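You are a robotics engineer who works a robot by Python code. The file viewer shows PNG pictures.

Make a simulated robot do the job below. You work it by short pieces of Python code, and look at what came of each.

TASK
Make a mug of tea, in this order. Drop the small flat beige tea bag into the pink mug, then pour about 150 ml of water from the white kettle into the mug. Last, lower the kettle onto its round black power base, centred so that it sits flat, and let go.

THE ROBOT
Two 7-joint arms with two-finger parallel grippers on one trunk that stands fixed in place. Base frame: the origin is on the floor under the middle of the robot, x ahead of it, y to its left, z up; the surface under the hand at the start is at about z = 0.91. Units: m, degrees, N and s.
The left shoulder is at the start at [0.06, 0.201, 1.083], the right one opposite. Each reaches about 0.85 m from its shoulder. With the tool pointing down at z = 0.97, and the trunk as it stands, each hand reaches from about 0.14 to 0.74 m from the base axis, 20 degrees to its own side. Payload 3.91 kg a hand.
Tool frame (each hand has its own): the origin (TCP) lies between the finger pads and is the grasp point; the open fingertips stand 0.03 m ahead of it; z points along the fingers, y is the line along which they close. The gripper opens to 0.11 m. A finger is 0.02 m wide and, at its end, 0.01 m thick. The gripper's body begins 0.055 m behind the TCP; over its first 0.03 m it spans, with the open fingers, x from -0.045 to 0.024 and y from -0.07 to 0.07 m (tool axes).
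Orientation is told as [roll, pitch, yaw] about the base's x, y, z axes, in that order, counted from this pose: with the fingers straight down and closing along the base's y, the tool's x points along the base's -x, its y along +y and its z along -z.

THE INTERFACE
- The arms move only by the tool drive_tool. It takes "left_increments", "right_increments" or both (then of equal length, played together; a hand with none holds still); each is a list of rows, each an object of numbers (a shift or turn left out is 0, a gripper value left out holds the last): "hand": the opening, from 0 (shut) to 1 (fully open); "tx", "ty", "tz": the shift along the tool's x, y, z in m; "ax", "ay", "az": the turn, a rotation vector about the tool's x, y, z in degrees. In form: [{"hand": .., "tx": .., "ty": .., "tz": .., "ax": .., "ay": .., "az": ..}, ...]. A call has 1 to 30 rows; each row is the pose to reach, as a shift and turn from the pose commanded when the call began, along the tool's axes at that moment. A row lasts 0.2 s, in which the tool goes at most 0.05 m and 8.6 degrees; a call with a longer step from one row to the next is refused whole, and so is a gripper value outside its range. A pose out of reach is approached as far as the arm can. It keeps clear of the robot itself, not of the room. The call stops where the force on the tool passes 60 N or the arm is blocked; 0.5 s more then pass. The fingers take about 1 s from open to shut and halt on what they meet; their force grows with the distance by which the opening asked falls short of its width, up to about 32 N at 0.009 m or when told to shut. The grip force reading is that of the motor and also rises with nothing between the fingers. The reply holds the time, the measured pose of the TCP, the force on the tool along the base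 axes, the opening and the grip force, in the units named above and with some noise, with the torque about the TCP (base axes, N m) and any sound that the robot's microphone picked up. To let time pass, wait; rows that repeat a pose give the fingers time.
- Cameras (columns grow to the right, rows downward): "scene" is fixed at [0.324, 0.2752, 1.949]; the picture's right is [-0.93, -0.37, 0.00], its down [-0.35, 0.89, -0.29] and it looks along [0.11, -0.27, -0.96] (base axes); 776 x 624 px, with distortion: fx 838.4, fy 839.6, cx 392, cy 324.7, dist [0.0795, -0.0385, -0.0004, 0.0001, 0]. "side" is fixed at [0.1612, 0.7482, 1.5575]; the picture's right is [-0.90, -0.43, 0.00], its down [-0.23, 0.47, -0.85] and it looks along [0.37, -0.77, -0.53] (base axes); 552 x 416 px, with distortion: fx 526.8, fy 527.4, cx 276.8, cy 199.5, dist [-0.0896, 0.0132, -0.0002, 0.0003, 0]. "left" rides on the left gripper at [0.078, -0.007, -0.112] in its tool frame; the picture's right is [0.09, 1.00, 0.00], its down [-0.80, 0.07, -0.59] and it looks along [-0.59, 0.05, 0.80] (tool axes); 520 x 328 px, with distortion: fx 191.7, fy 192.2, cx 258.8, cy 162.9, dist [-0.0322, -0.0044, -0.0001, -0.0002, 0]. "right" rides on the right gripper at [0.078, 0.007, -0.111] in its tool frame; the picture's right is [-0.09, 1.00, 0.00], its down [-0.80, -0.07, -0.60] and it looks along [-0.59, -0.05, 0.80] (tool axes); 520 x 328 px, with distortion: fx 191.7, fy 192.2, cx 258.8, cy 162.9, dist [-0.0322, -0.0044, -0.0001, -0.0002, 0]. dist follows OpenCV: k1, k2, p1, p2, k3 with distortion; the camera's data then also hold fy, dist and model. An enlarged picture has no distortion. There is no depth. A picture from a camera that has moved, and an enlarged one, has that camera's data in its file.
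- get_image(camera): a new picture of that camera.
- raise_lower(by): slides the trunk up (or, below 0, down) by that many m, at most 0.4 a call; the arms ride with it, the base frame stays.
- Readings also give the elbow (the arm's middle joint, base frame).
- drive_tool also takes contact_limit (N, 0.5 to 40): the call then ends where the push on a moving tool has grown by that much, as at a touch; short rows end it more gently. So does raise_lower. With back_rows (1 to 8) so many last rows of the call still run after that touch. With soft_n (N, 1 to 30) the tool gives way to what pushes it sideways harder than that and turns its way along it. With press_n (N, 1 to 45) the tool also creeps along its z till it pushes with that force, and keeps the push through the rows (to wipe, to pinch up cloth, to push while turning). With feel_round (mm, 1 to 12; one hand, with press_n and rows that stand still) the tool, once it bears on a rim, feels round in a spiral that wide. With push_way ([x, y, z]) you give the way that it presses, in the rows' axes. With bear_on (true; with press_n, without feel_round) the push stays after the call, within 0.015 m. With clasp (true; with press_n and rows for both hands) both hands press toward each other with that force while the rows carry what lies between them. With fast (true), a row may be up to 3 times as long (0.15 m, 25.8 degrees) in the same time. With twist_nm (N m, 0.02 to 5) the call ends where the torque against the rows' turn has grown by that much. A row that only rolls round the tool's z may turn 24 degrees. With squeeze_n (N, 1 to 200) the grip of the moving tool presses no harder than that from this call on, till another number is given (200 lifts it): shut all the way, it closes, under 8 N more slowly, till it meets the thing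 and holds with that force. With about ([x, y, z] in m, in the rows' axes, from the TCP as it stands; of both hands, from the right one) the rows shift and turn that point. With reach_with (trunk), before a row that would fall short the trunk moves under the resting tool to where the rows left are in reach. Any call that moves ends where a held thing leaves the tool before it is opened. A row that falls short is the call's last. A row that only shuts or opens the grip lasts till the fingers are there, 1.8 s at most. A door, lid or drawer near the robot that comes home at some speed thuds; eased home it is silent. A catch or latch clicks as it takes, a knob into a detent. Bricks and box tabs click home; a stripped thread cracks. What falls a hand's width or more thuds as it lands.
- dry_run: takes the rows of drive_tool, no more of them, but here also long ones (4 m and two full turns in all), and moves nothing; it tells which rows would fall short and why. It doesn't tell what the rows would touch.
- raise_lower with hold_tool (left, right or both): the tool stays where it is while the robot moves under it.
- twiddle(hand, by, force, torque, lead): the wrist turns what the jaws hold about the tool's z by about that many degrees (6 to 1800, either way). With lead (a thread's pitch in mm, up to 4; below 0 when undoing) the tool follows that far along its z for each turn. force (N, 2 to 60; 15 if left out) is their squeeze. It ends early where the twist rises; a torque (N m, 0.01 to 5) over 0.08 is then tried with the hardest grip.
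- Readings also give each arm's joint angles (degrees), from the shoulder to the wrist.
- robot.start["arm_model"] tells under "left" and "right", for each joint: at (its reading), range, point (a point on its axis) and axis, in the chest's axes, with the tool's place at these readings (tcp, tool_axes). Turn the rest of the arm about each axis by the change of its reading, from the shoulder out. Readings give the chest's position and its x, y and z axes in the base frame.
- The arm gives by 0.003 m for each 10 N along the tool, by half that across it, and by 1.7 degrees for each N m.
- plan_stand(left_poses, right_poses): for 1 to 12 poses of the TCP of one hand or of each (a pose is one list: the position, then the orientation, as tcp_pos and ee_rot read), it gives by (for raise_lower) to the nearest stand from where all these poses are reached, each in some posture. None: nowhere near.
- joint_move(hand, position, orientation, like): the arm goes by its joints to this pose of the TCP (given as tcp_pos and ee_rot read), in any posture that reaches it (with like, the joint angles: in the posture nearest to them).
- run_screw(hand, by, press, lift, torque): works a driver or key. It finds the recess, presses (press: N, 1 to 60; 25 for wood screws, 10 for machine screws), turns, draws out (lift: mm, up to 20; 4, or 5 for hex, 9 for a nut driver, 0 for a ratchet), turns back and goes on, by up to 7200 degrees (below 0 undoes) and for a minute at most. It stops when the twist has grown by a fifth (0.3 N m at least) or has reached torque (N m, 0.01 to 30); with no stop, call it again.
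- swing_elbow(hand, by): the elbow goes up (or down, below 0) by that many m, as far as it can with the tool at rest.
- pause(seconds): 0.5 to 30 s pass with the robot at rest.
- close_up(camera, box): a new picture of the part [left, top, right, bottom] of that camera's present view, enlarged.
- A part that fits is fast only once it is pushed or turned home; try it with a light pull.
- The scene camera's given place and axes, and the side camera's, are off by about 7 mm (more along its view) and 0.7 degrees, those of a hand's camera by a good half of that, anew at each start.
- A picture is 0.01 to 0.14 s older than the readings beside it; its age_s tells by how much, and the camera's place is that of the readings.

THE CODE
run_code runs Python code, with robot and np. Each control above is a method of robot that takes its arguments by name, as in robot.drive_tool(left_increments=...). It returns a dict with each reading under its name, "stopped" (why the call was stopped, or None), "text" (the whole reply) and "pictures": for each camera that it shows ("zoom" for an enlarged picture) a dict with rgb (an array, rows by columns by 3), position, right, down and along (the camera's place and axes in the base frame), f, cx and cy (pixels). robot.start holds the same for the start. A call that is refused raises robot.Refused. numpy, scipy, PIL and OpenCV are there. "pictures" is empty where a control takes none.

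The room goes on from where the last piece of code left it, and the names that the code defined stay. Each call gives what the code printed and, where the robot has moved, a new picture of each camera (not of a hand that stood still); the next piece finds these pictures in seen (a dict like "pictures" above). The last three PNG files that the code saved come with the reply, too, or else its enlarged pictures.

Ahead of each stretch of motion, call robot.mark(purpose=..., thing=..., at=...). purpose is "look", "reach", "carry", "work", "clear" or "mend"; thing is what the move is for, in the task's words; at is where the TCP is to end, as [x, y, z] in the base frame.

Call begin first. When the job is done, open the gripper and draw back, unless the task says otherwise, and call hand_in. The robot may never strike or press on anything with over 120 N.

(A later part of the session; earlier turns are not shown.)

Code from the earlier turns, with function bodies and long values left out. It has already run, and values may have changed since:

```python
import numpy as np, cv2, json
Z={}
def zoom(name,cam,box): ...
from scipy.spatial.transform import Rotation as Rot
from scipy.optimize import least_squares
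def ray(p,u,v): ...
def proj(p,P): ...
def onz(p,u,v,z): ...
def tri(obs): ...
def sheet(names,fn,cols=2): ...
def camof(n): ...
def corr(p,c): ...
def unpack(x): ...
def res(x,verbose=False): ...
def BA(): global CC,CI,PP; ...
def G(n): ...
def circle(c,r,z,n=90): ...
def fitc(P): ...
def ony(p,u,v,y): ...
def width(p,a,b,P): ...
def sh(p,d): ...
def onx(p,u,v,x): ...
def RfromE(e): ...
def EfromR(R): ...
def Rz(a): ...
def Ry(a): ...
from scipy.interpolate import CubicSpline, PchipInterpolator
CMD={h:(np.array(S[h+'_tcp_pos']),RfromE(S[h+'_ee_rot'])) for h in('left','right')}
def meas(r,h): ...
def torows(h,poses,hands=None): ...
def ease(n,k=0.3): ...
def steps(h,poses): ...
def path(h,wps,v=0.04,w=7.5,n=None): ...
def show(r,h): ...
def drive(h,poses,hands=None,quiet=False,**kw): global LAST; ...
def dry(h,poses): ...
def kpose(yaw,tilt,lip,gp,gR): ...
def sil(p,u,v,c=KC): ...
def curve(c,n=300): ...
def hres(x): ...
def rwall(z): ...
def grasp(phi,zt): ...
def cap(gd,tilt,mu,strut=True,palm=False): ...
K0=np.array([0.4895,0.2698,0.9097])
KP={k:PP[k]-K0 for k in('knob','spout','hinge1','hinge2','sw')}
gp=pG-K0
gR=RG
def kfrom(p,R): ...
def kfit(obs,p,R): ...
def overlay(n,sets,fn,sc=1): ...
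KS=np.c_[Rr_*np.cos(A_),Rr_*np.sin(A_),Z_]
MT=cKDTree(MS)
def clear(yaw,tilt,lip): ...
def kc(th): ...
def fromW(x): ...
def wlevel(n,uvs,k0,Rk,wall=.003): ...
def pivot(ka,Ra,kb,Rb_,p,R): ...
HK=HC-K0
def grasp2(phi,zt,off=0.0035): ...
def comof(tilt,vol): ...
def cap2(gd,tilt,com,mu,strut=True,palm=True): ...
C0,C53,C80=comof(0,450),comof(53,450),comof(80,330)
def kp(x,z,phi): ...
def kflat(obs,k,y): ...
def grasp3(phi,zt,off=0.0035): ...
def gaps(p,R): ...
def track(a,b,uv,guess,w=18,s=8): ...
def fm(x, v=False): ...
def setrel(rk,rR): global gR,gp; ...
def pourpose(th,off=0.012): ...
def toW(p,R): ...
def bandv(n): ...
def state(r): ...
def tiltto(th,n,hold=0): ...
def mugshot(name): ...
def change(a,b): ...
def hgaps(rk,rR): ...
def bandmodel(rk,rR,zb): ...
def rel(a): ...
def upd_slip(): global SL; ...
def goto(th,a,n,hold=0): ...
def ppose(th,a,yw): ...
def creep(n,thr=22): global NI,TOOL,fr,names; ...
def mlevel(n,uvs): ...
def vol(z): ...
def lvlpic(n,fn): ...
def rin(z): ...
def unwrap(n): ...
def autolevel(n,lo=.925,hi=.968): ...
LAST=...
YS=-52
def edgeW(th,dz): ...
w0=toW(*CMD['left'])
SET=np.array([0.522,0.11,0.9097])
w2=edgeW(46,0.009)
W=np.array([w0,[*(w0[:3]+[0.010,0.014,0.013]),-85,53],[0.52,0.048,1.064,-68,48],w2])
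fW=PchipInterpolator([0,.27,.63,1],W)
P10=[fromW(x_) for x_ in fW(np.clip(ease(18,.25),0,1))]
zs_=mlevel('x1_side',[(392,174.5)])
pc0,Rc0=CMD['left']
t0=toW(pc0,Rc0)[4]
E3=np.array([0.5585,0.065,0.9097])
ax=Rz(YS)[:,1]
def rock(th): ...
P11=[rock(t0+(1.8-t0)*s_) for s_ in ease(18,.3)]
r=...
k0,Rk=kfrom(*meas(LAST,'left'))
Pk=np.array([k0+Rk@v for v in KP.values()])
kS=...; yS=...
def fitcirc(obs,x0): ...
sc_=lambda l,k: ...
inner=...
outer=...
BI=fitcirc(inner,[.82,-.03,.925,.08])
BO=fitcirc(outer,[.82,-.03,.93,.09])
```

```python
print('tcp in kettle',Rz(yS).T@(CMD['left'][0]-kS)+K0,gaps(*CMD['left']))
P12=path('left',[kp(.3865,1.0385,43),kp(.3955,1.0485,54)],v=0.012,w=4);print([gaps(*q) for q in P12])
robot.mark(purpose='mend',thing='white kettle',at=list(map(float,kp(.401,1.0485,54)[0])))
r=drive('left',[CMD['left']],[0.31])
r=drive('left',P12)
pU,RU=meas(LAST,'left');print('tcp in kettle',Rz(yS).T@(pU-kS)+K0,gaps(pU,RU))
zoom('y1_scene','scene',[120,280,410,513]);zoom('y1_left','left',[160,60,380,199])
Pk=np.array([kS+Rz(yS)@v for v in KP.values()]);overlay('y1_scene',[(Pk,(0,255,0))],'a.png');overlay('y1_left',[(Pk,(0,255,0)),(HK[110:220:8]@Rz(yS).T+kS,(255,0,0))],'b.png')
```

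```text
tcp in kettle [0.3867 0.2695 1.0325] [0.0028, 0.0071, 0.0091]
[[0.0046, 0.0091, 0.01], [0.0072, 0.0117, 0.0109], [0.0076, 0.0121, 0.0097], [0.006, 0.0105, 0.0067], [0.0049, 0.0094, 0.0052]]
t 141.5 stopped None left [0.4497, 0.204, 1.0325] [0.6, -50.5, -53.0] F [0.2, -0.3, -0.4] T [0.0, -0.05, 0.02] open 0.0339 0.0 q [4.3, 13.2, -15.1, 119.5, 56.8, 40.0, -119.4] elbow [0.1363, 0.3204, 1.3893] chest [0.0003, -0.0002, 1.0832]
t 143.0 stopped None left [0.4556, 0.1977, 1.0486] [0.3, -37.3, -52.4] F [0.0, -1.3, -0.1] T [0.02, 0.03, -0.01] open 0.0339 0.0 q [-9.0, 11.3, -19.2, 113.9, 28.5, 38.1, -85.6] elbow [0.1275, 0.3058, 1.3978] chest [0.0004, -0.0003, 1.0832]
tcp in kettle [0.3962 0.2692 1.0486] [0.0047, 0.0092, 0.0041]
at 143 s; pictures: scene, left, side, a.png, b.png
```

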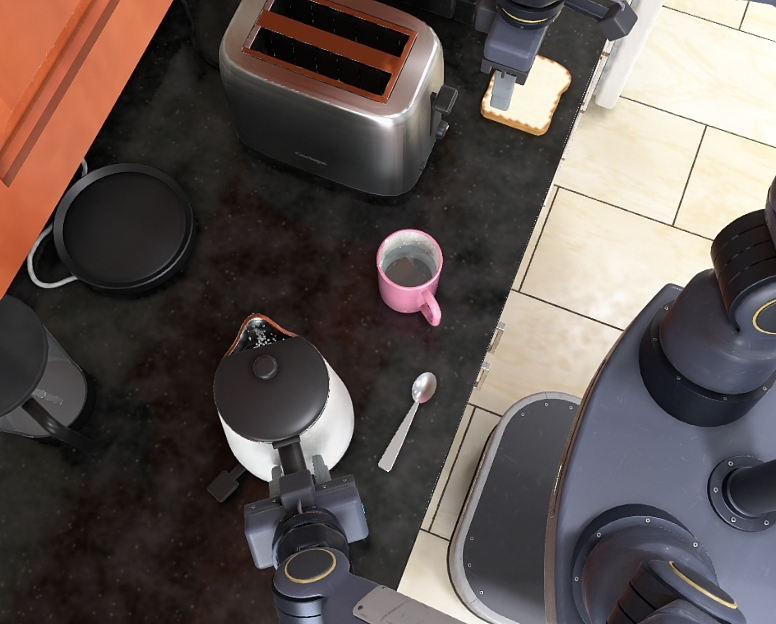

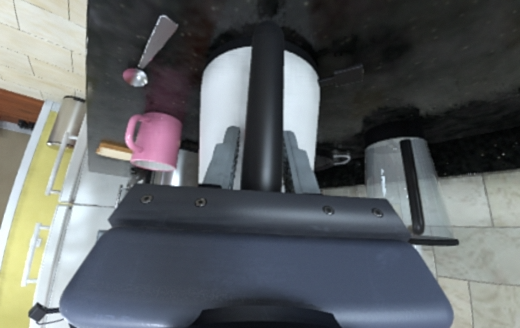

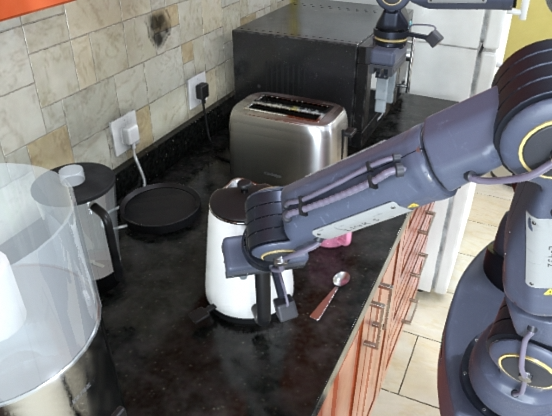

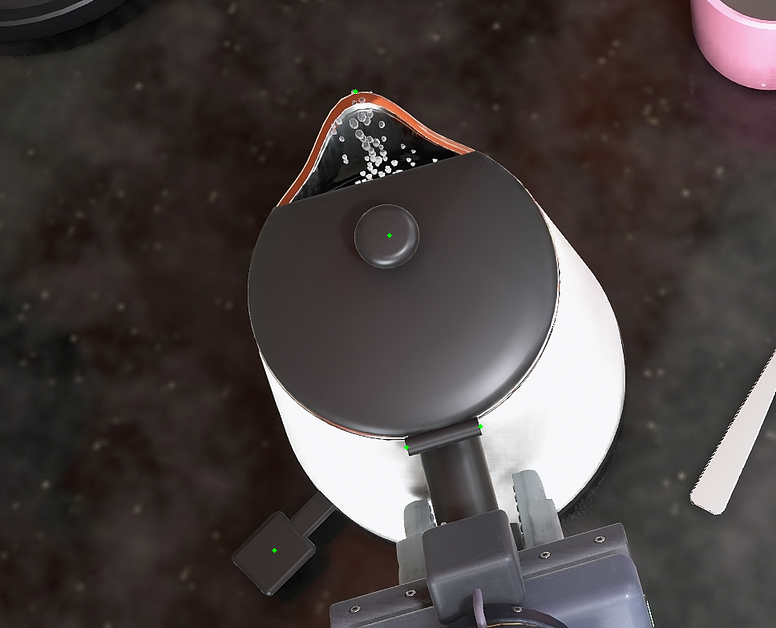

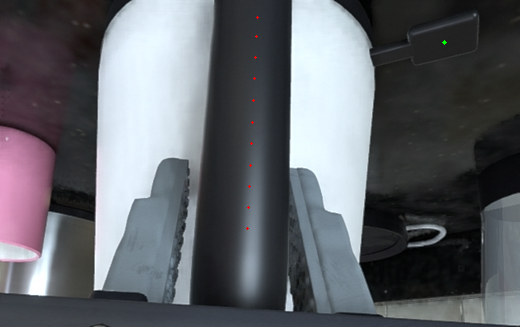

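```python
CMD['left']=(pU,RU)
r=drive('left',[kp(x,1.0485,min(54,53+i*.5)) for i,x in enumerate((.3975,.3985,.3995,.4005,.4015,.4025,.4035,.4045,.4055))],contact_limit=3)
pU,RU=meas(LAST,'left');print('tcp in kettle',Rz(yS).T@(pU-kS)+K0,gaps(pU,RU))
if r['stopped'] and abs(gaps(pU,RU)[2])<.003:
    r=drive('left',[CMD['left']],[0.0],squeeze_n=200);pG,RG=meas(r,'left')
    zoom('y2_left','left',[170,0,400,145]);zoom('y2_scene','scene',[120,280,410,513])
    p0,Q0=CMD['left']
    robot.mark(purpose='carry',thing='white kettle',at=[0.74,0.002,1.06])
    P=path('left',[(p0+[0,0,0.038],Q0@Ry(-1.0))],v=0.008)
    r=drive('left',P+[P[-1]]*6);print(r.get('left_mean force'))
    zoom('y3_left','left',[170,0,400,145]);zoom('y3_scene','scene',[120,280,410,513])
    sheet(['y2_left','y3_left'],'a.png');sheet(['y2_scene','y3_scene'],'b.png')
```

```text
t 145.1 stopped stopped in row 8 (left hand): the force on the tool changed by as much as was asked; the commanded pose now lies on the row's line, as far along as the tool got left [0.4585, 0.1958, 1.0477] [0.0, -36.1, -52.3] F [0.0, -0.4, -0.8] T [0.01, 0.01, 0.0] open 0.0339 0.1 q [-10.3, 12.3, -19.3, 112.8, 26.5, 38.3, -82.6] elbow [0.1314, 0.3059, 1.3964] chest [0.0003, -0.0003, 1.0832]
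tcp in kettle [0.3995 0.2703 1.0477] [0.0019, 0.0064, 0.0012]
t 145.9 stopped None left [0.4602, 0.1957, 1.0479] [-0.1, -36.0, -52.0] F [-1.4, 1.5, 2.2] T [0.11, 0.08, 0.12] open 0.024 31.4 q [-10.3, 12.4, -19.4, 112.6, 26.4, 38.4, -82.3] elbow [0.1314, 0.3059, 1.3964] chest [0.0006, -0.0001, 1.083]
t 149.3 stopped None left [0.4597, 0.194, 1.0856] [0.3, -36.9, -52.2] F [-0.2, -0.5, -10.8] T [0.58, 0.47, -0.02] open 0.024 32.1 q [-12.9, 8.4, -19.3, 110.0, 21.8, 42.9, -75.5] elbow [0.1072, 0.306, 1.4002] chest [0.0015, 0.0003, 1.0826]
[-0.24, -0.04, -11.36]
a.png ['y2_left', 'y3_left'] cell 600 400
b.png ['y2_scene', 'y3_scene'] cell 800 700
at 149 s; pictures: scene, left, side, a.png, b.png
```

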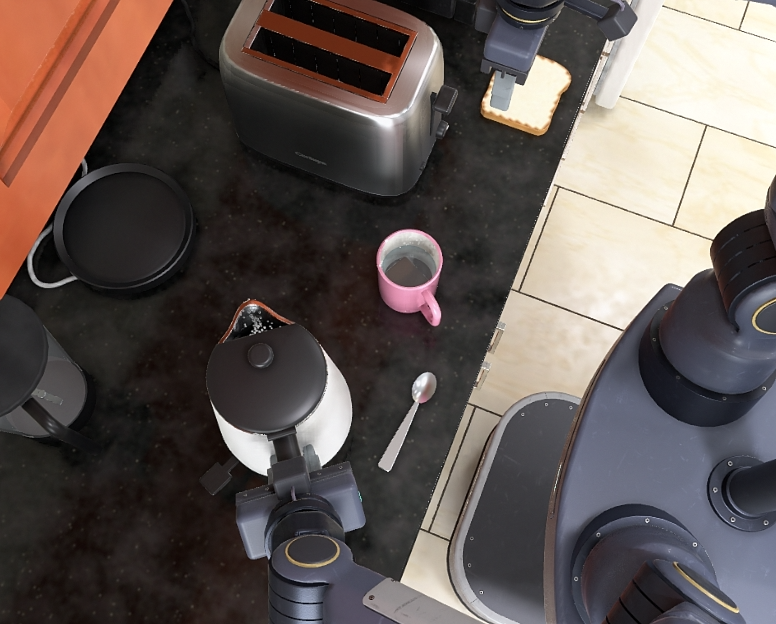

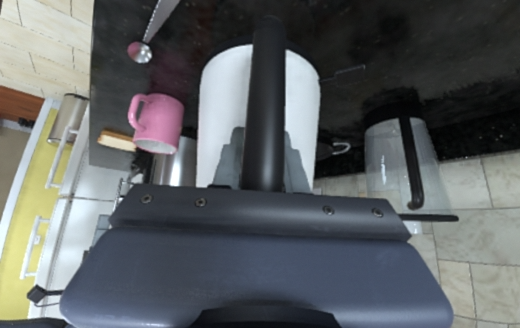

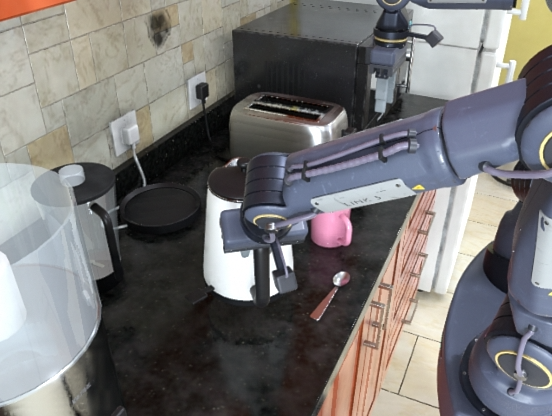

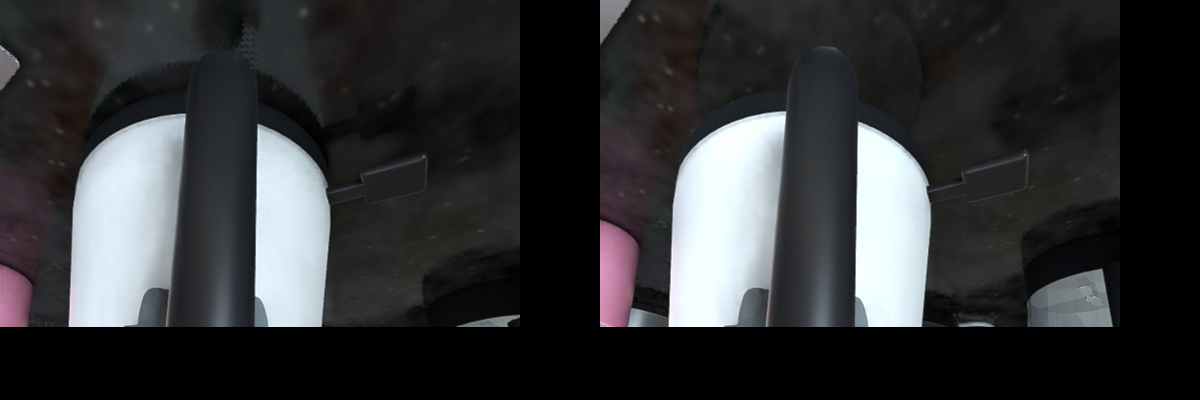

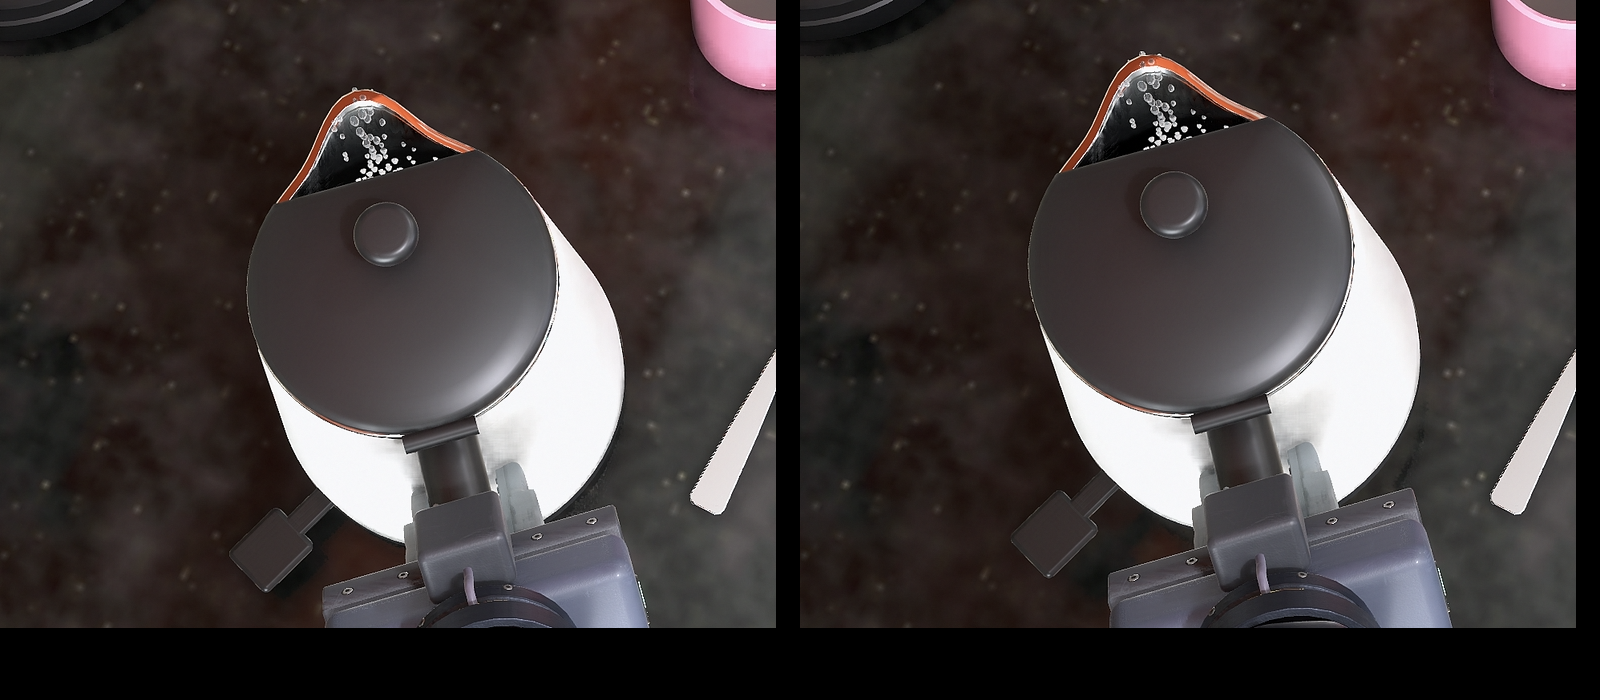

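```python
kS,yS=kflat([('knob','y2_scene',386,233.5),('spout','y2_scene',357,88),('hinge1','y2_scene',404.5,445),('hinge2','y2_scene',477,424),('sw','y2_scene',271,549)],kS,yS)
pG=np.array([0.4594,0.1954,1.0478])
A=Ry(0.35);pin3=np.array([0,0,-.04]);setrel(A@(RG.T@(kS-pG)-pin3)+pin3,A@RG.T@Rz(yS))
print(kfrom(*meas(LAST,'left'))[0],Rot.from_matrix(kfrom(*meas(LAST,'left'))[1]).as_euler('xyz',degrees=True))
BC=np.array([0.822,-0.0313,0.921]);YB=-22
def kat(k,yw,tilt=0): 
    Rk_=Rz(yw)@Ry(tilt);return np.array(k)+Rk_@gp,Rk_@gR
P13=path('left',[kat([0.67,0.035,0.956],-36),kat(BC+[0,0,0.023],YB)],v=0.028,w=4)
print(len(P13),[np.round(kfrom(*q)[0],3).tolist() for q in P13[::3]])
d=dry('left',P13+[kat(BC,YB)])
if 'every row' in d['text']:
    robot.mark(purpose='carry',thing='white kettle',at=list(map(float,kat(BC,YB)[0])))
    r=drive('left',P13)
    zoom('z1_left','left',[170,0,400,145]);zoom('z1_scene','scene',[0,100,250,302]);zoom('z1_side','side',[70,80,270,246])
    k0,Rk=kfrom(*meas(LAST,'left'));Pk=np.array([k0+Rk@v for v in KP.values()]);print(k0,Rot.from_matrix(Rk).as_euler('xyz',degrees=True))
    for n,fn,k_ in[('z1_left','a.png',2),('z1_scene','b.png',1.5),('z1_side','c.png',2)]:
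        Z[n]['rgb']=np.clip(255*(Z[n]['rgb']/255.)**.6,0,255).astype(np.uint8)
        overlay(n,[(Pk,(0,255,0)),(circle(BC,.0905,.9295,60),(255,0,0)),(circle([0,0],.0775,0,60)@Rk.T+k0,(0,200,255))],fn,k_)
```

```text
[  0.5141   0.1241 -52.5313] [ 2.  -0.3 -1.9  0.8 -0.9  0.1  0.4  0.8  0.5 -1.6]
[0.5158 0.1224 0.9482] [  0.3253  -0.5477 -52.4947]
18 [[0.516, 0.122, 0.949], [0.549, 0.101, 0.952], [0.617, 0.063, 0.955], [0.69, 0.025, 0.956], [0.764, -0.008, 0.951], [0.813, -0.028, 0.945]]
every row is in reach
t 153.5 stopped None left [0.7394, 0.0007, 1.0827] [-0.5, -36.3, -21.2] F [-0.7, -0.1, -11.0] T [0.28, 0.72, 0.01] open 0.024 31.7 q [-29.8, 62.6, -30.3, 41.6, 14.6, 48.6, -11.9] elbow [0.3161, 0.1141, 1.2785] chest [0.0046, -0.0012, 1.0833]
[ 0.8222 -0.0335  0.9444] [ -0.3225   0.0463 -21.9689]
at 154 s; pictures: scene, left, side, a.png, b.png, c.png
```

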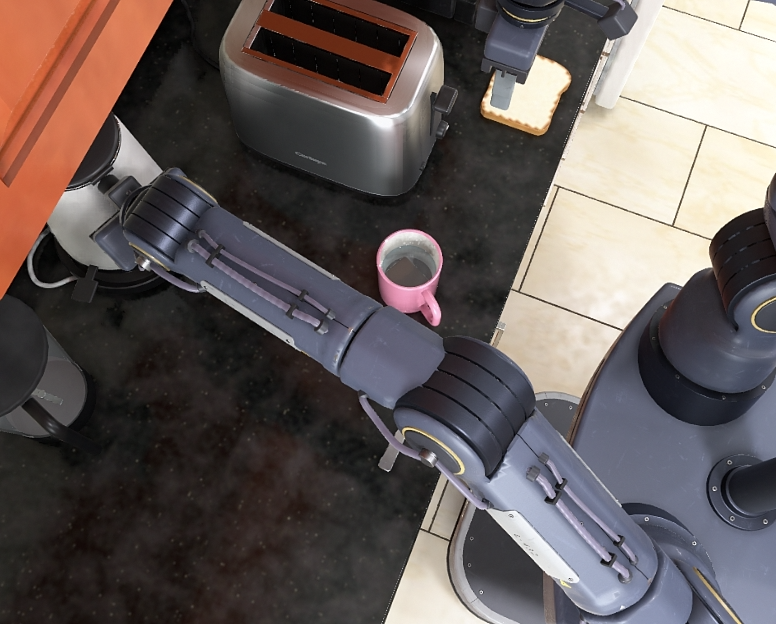

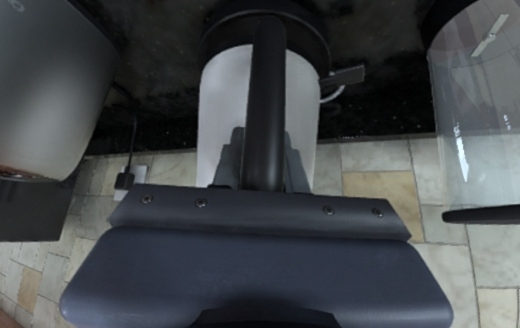

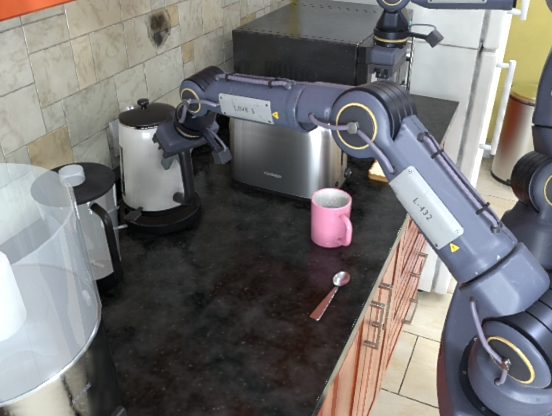

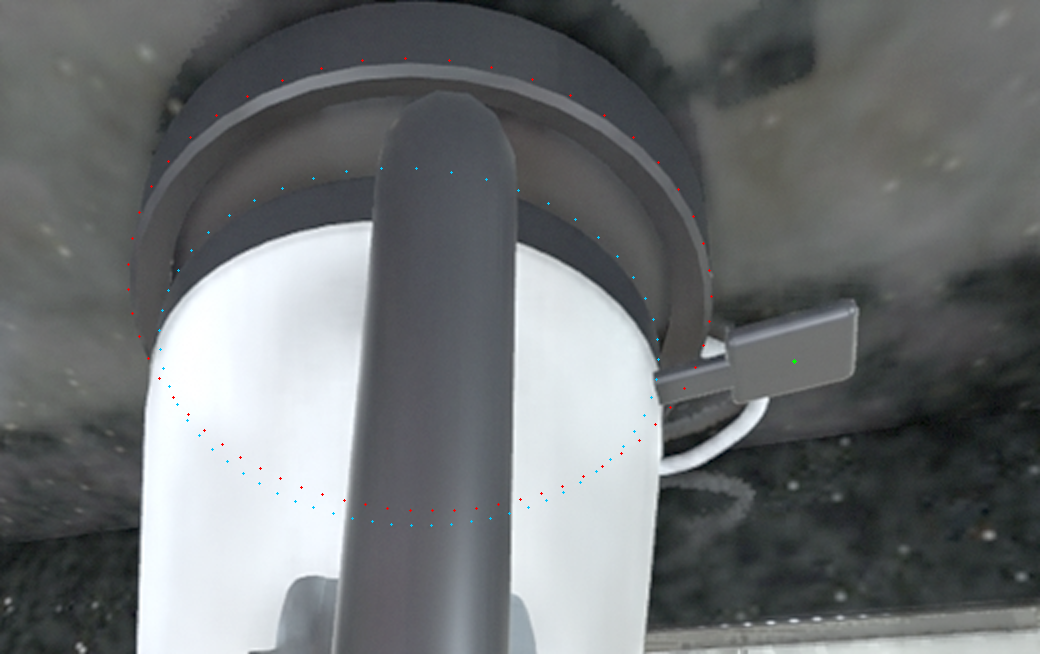

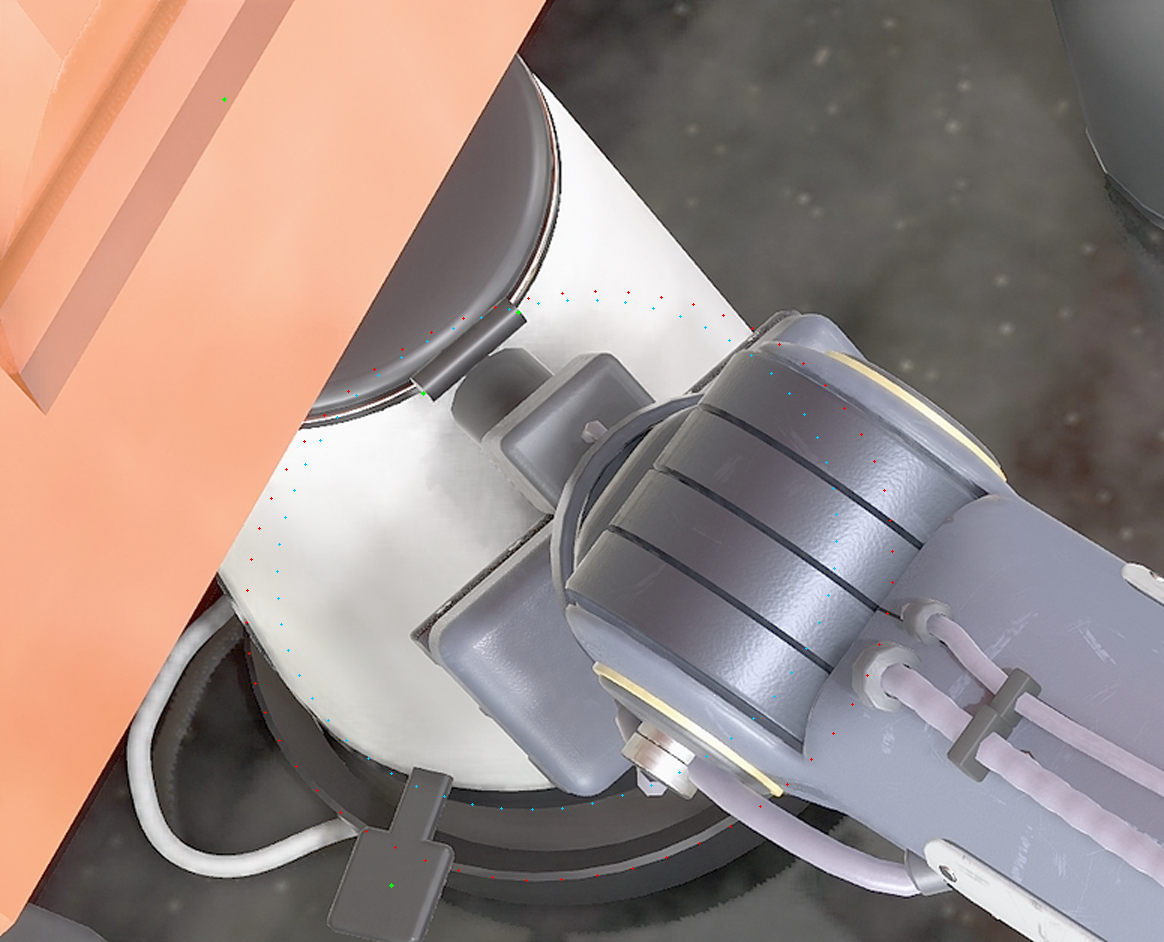

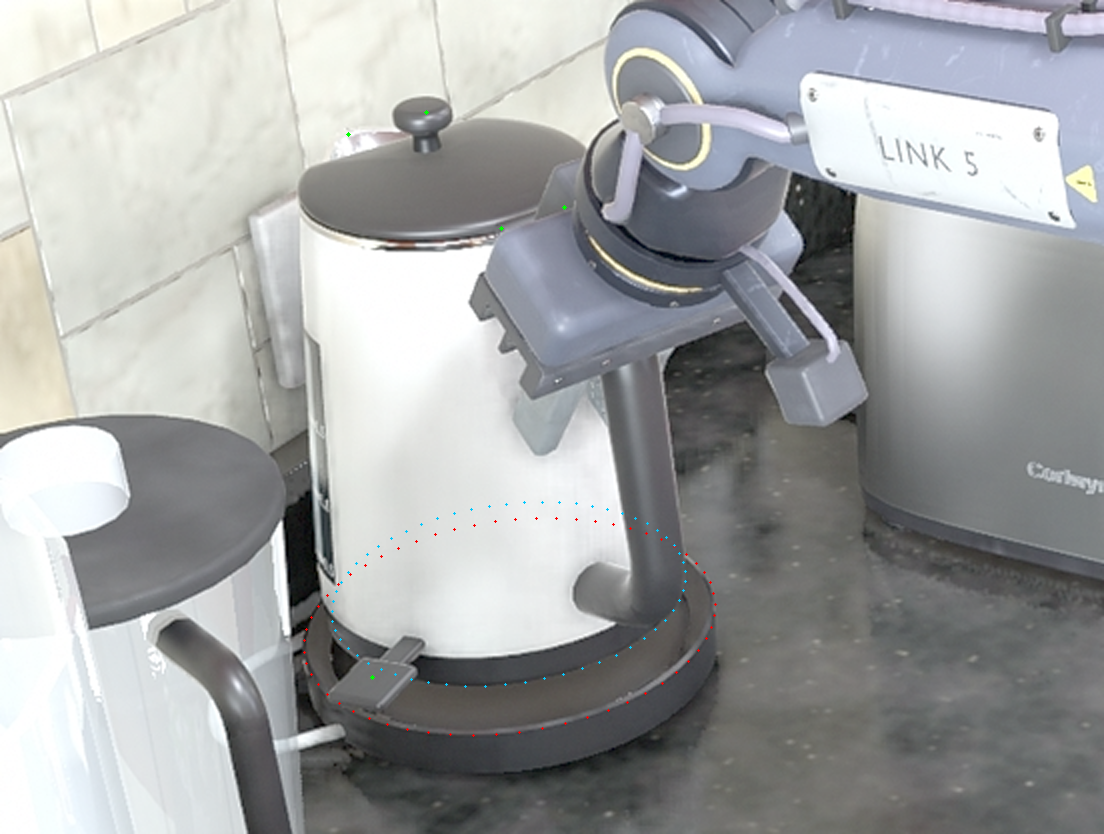

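```python
p0,Q0=CMD['left']
ds=[.002,.006,.010,.014,.017,.0195,.0215,.023,.0245,.026,.0275,.029,.0305,.032]
r=drive('left',[(p0+np.array([0.0002,0.0018,0])*min(1,d/.01)-[0,0,d],Q0) for d in ds],contact_limit=9)
zoom('z2_left','left',[170,0,400,145]);zoom('z2_scene','scene',[0,110,250,312]);zoom('z2_side','side',[70,90,270,256])
k0,Rk=kfrom(*meas(LAST,'left'));Pk=np.array([k0+Rk@v for v in KP.values()]);print(k0,Rot.from_matrix(Rk).as_euler('xyz',degrees=True))
for n,fn,k_ in[('z2_left','a.png',2),('z2_scene','b.png',1.5),('z2_side','c.png',2)]:
    Z[n]['rgb']=np.clip(255*(Z[n]['rgb']/255.)**.6,0,255).astype(np.uint8)
    overlay(n,[(Pk,(0,255,0)),(circle(BC,.0905,.9295,60),(255,0,0))],fn,k_)
```

```text
t 155.9 stopped stopped in row 9 (left hand): the force on the tool changed by as much as was asked; the commanded pose now lies on the row's line, as far along as the tool got left [0.7392, 0.0019, 1.0651] [-0.2, -36.5, -21.1] F [-0.5, -1.0, -4.4] T [0.22, 0.66, -0.01] open 0.024 31.5 q [-29.9, 62.8, -30.1, 44.8, 14.5, 45.0, -12.1] elbow [0.322, 0.1144, 1.2791] chest [0.0033, -0.0009, 1.0823]
[ 0.8228 -0.0315  0.9271] [ -0.0786  -0.1508 -21.6911]
at 156 s; pictures: scene, left, side, a.png, b.png, c.png
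```

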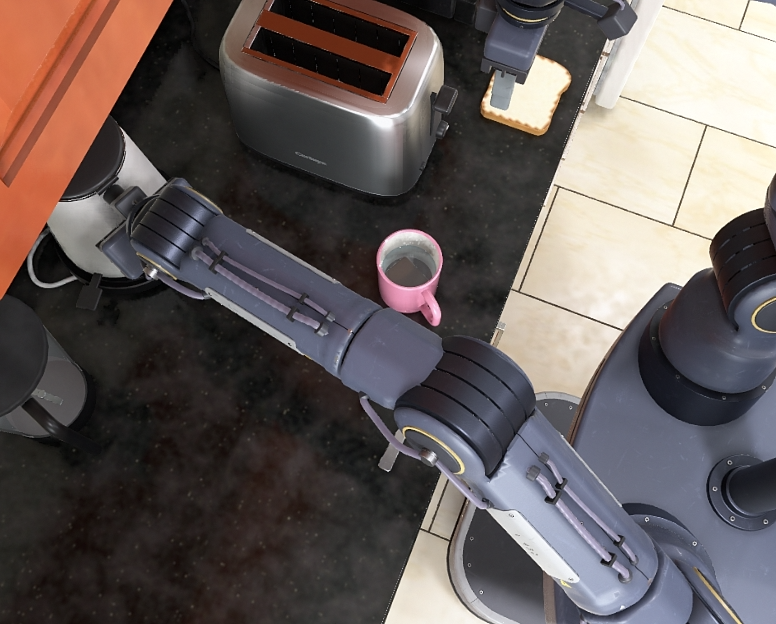

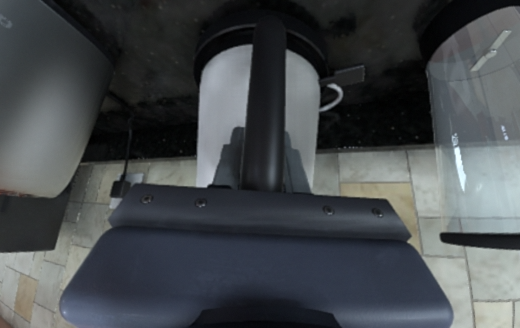

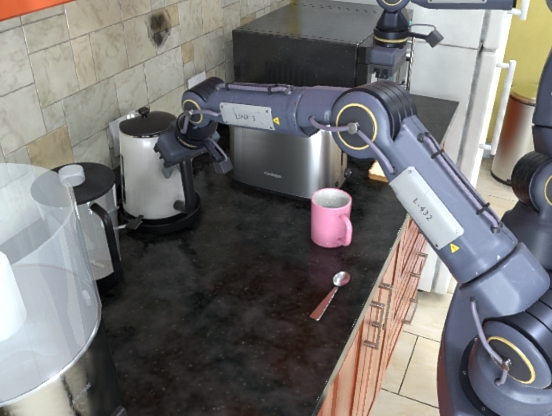

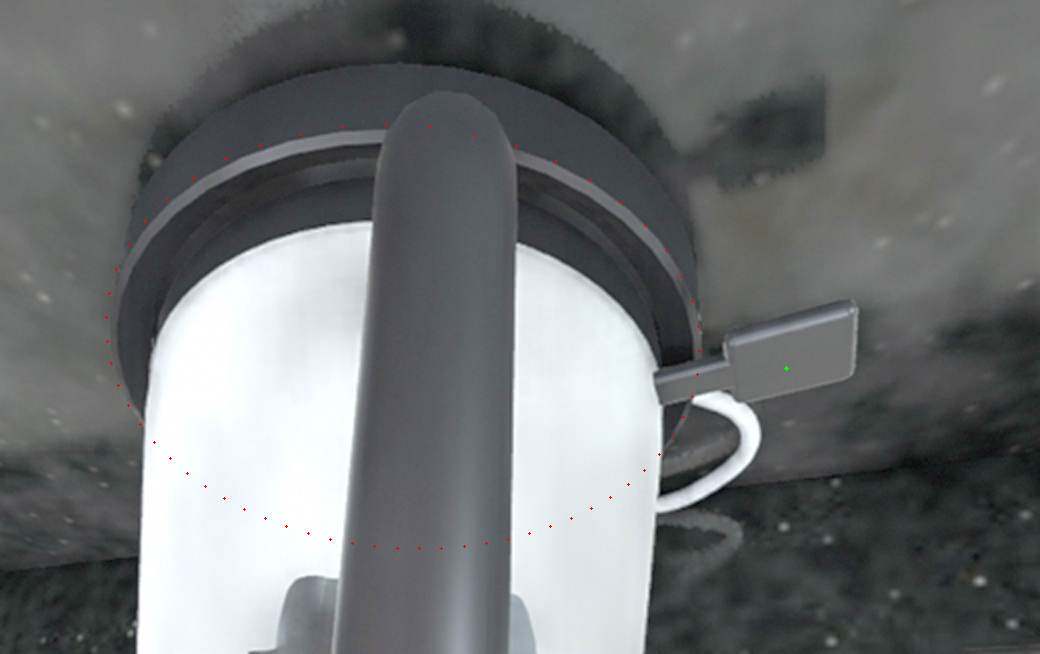

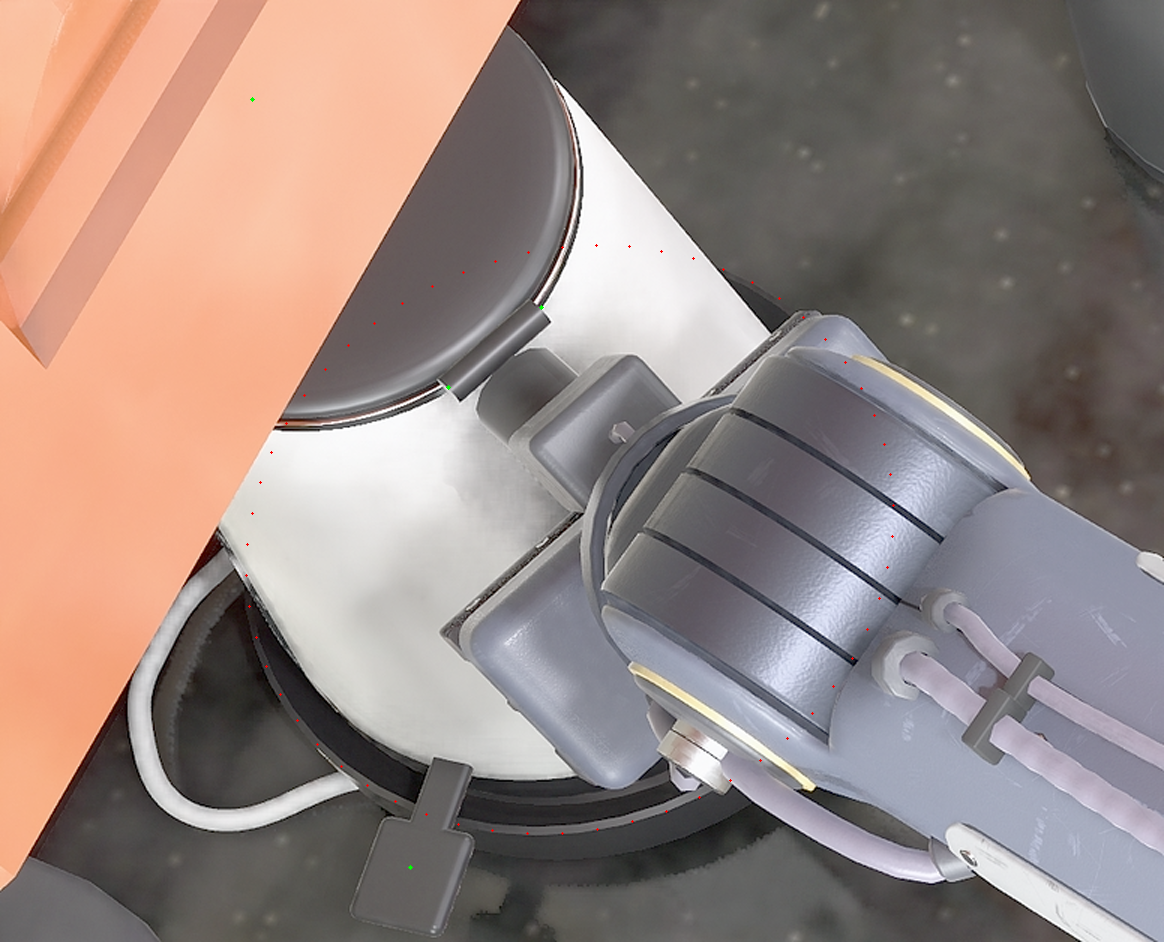

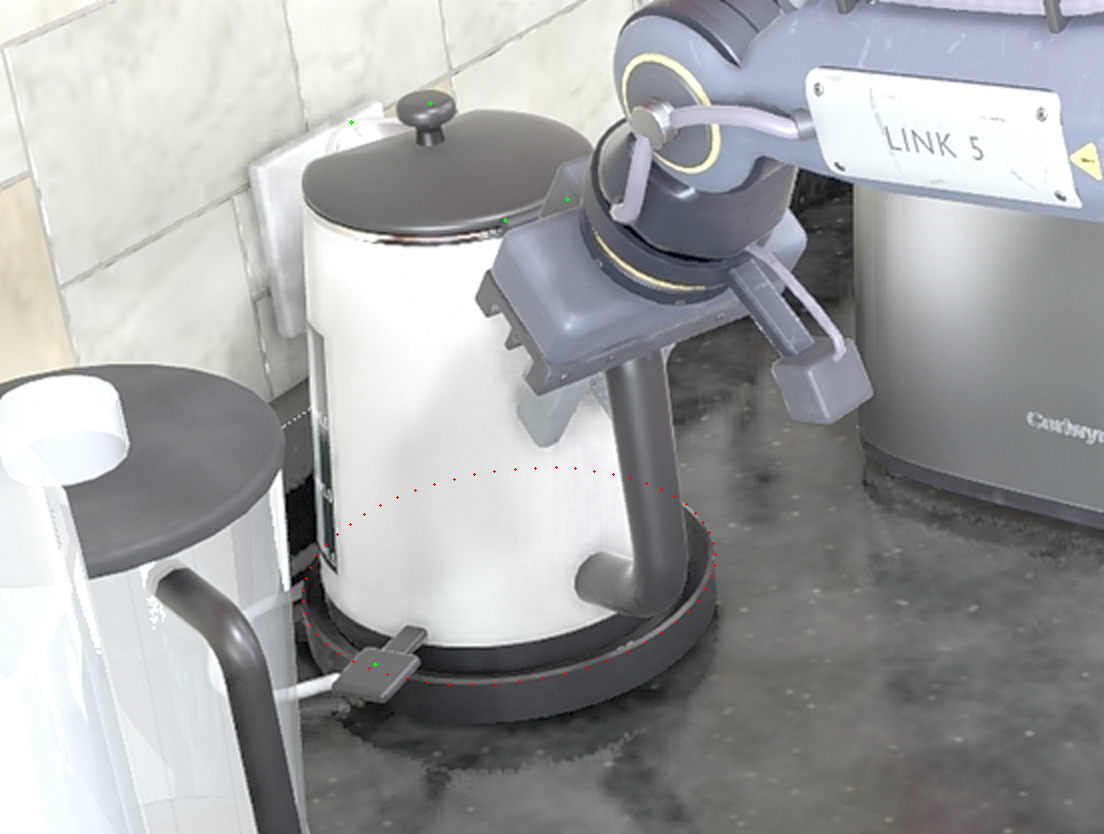

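```python
h=lambda u,v,k:((u+.5)/k-.5,(v+.5)/k-.5)
pL2,RL2=meas(LAST,'left')
k2,Rk2=kfit([('knob','z2_side',*h(427,105,2)),('sw','z2_side',*h(377,670,2)),('sw','z2_scene',*h(413,873,1.5)),('hinge1','z2_scene',*h(450,391,1.5)),('hinge2','z2_scene',*h(541,311,1.5))],pL2,RL2)
zoom('z3_side','side',[112,172,208,244]);zoom('z3_left','left',[185,10,335,104]);zoom('z3_scene','scene',[35,205,165,310])
for n,fn,k_ in[('z3_left','a.png',2),('z3_scene','b.png',1.3),('z3_side','c.png',2)]:
    Z[n]['rgb']=np.clip(255*(Z[n]['rgb']/90.)**.8,0,255).astype(np.uint8);overlay(n,[],fn,k_)
```

```text
pred [ 0.8228 -0.0315  0.9271] [ -0.0786  -0.1508 -21.6911] fit [ 0.8234 -0.0302  0.9259] [ -0.071   -0.2169 -20.7644] [ 0.1  0.7 -0.3 -0.9  0.2  0.1 -0.3  0.6  0.3 -0.5]
at 156 s; pictures: a.png, b.png, c.png
```

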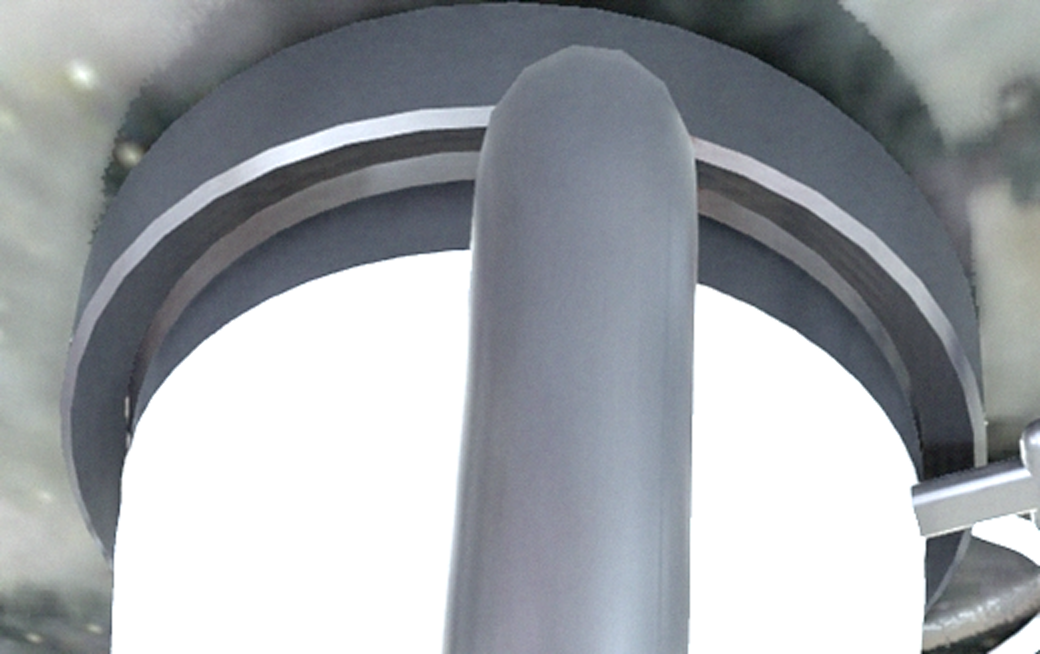

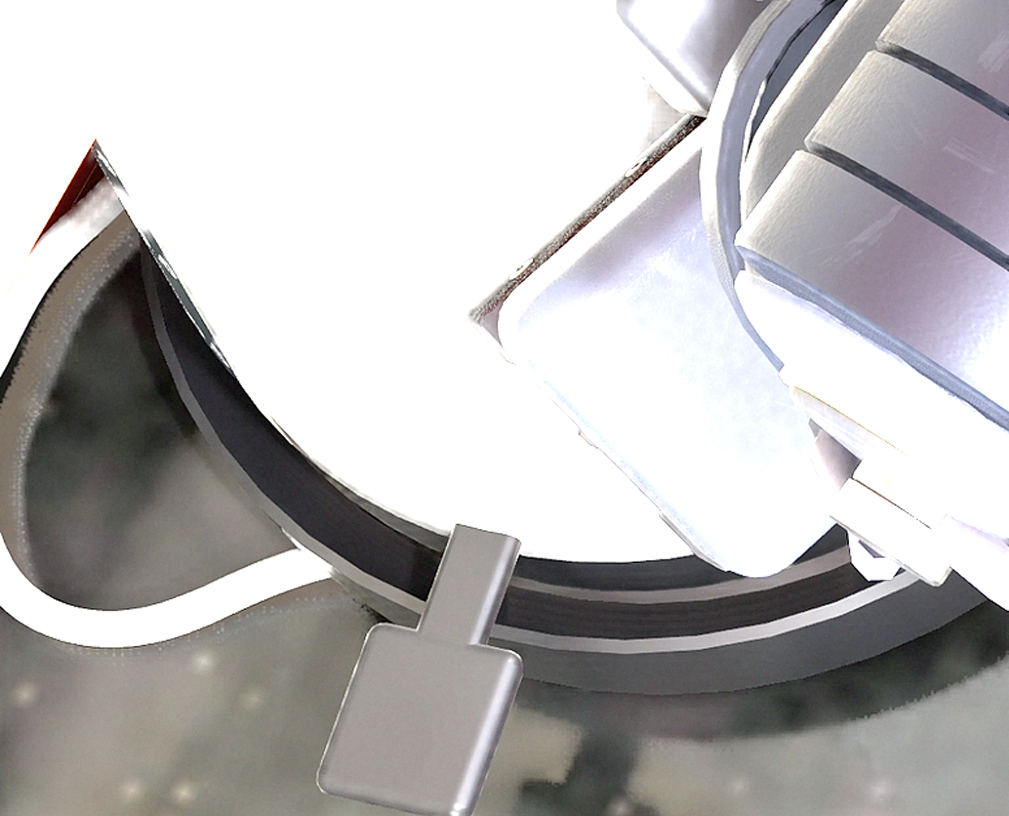

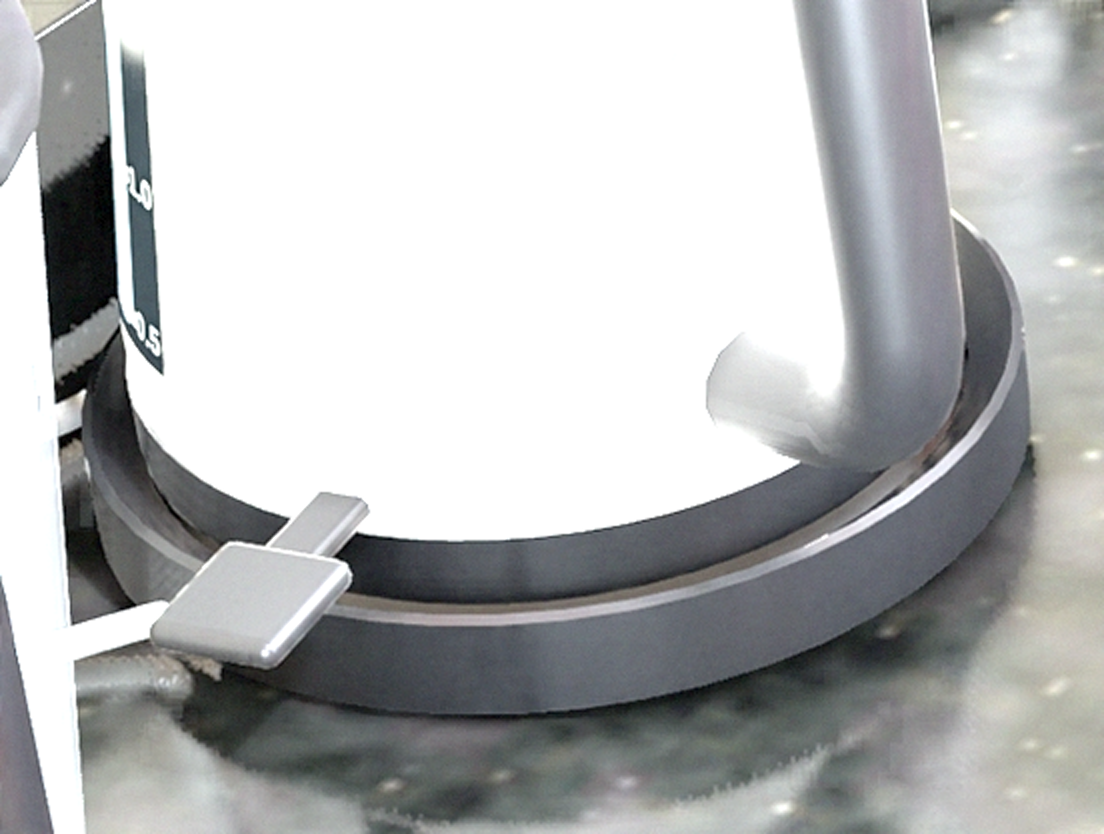

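```python
rimo={'z3_left':sc_([(62,400),(100,280),(200,183),(330,124),(450,106),(700,138),(820,195),(920,283),(975,390)],2),
'z3_side':sc_([(82,420),(100,505),(160,567),(360,617),(500,627),(700,598),(850,545),(960,470),(1027,350),(1000,260)],2),
'z3_scene':sc_([(145,290),(185,420),(270,535),(400,610),(520,643),(640,653),(780,630),(900,587)],1.3)}
kb={'z3_left':sc_([(165,350),(230,267),(320,213),(420,186),(470,181),(705,218),(790,258),(860,322),(905,390)],2),
'z3_side':sc_([(150,478),(200,535),(360,595),(490,604),(650,588),(780,543),(880,483)],2),'z3_scene':sc_([(520,578),(620,591),(700,588)],1.3)}
kt={'z3_left':sc_([(135,425),(200,337),(300,280),(400,255),(465,249),(700,284),(800,332),(880,410),(915,470)],2),
'z3_side':sc_([(135,415),(200,480),(370,535),(490,541),(650,520),(790,467)],2),'z3_scene':sc_([(380,503),(450,535),(530,556),(620,562),(690,556)],1.3)}
inn2={'z3_left':sc_([(150,335),(215,245),(320,180),(450,152),(705,190),(800,237),(880,315)],2),'z3_scene':sc_([(520,590),(640,604),(760,590),(840,563)],1.3)}
def relfit(rimo,sets):
    OFF={}
    for n,l in rimo.items():
        P=np.array([onz(G(n),u,v,.9297) for u,v in l]);s=least_squares(lambda x:np.linalg.norm(P[:,:2]-x,axis=1)-.0905,BC[:2]);OFF[n]=np.r_[s.x,.9297];print(n,s.x,(s.fun*1e3).round(1))
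    for nm,ob in sets.items():
        f=lambda x:np.array([np.linalg.norm(onz(sh(G(n),OFF[n]),u,v,x[2])[:2]-x[:2])-x[3] for n,l in ob.items() for u,v in l])
        s=least_squares(f,[0,0,0,.078],x_scale=.001);print(nm,(s.x*1e3).round(1),'sd',(np.sqrt(np.diag(np.linalg.inv(s.jac.T@s.jac)))*s.fun.std()*1e3).round(1))
relfit(rimo,dict(foot=kb,bandtop=kt,inner=inn2))
```

```text
z3_left [ 0.8229 -0.0308] [-0.6  0.   0.1  0.4  0.  -0.1 -0.1 -0.1 -0.2]
z3_side [ 0.821  -0.0295] [-0.2  1.   2.2 -2.  -0.8 -0.4  0.8  0.9  0.6 -0.1]
z3_scene [ 0.8234 -0.03  ] [-1.   0.2  1.2  0.1 -0.4 -0.2 -0.4  0.2]
foot [ 1.1  1.1 -3.1 77.8] sd [0.3 0.3 0.3 0.3]
bandtop [ 1.1  0.  11.6 79.2] sd [0.4 0.3 0.3 0.3]
inner [ 0.4  0.5 -7.3 78.8] sd [1.2 0.5 1.3 0.5]
at 156 s; pictures: none, as the robot has not moved
```

```python
p0,Q0=CMD['left']
P=[(p0-[0,0,0.002*s_],Q0@Ry(1.1*s_)) for s_ in(.25,.5,.75,1,1,1,1)]
r=drive('left',P);print(r.get('left_mean force'),[l for l in r['text'].split('\n') if 'sound' in l or 'click' in l])
zoom('z4_side','side',[112,172,208,244]);zoom('z4_left','left',[185,10,335,104]);zoom('z5_side','side',[70,90,270,256]);zoom('z5_scene','scene',[0,110,250,312])
for a_,b_,uv in[('z2_side','z5_side',(213,55)),('z2_side','z5_side',(188,335)),('z2_scene','z5_scene',(275,582)),('z2_scene','z5_scene',(330,234))]:
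    q,m=track(a_,b_,uv,uv,22,16);print(a_,q-uv,round(m,2))
for n,fn,k_ in[('z4_left','a.png',2),('z4_side','c.png',2)]:
    Z[n]['rgb']=np.clip(255*(Z[n]['rgb']/90.)**.8,0,255).astype(np.uint8);overlay(n,[],fn,k_)
```

```text
t 157.4 stopped None left [0.7401, 0.0025, 1.0634] [-0.2, -36.4, -21.4] F [0.6, 0.1, 0.2] T [0.13, 0.35, -0.02] open 0.024 32.1 q [-29.5, 63.2, -29.9, 43.8, 14.5, 45.6, -12.3] elbow [0.3238, 0.113, 1.2802] chest [0.0033, -0.0008, 1.0824]
[1.37, 0.48, -1.53] []
z2_side [-0.4 -0.6] 0.99
z2_side [-1. -1.] 0.95
z2_scene [-2.2 -6.8] 0.95
z2_scene [-3. -3.] 0.99
at 157 s; pictures: scene, side, a.png, c.png
```

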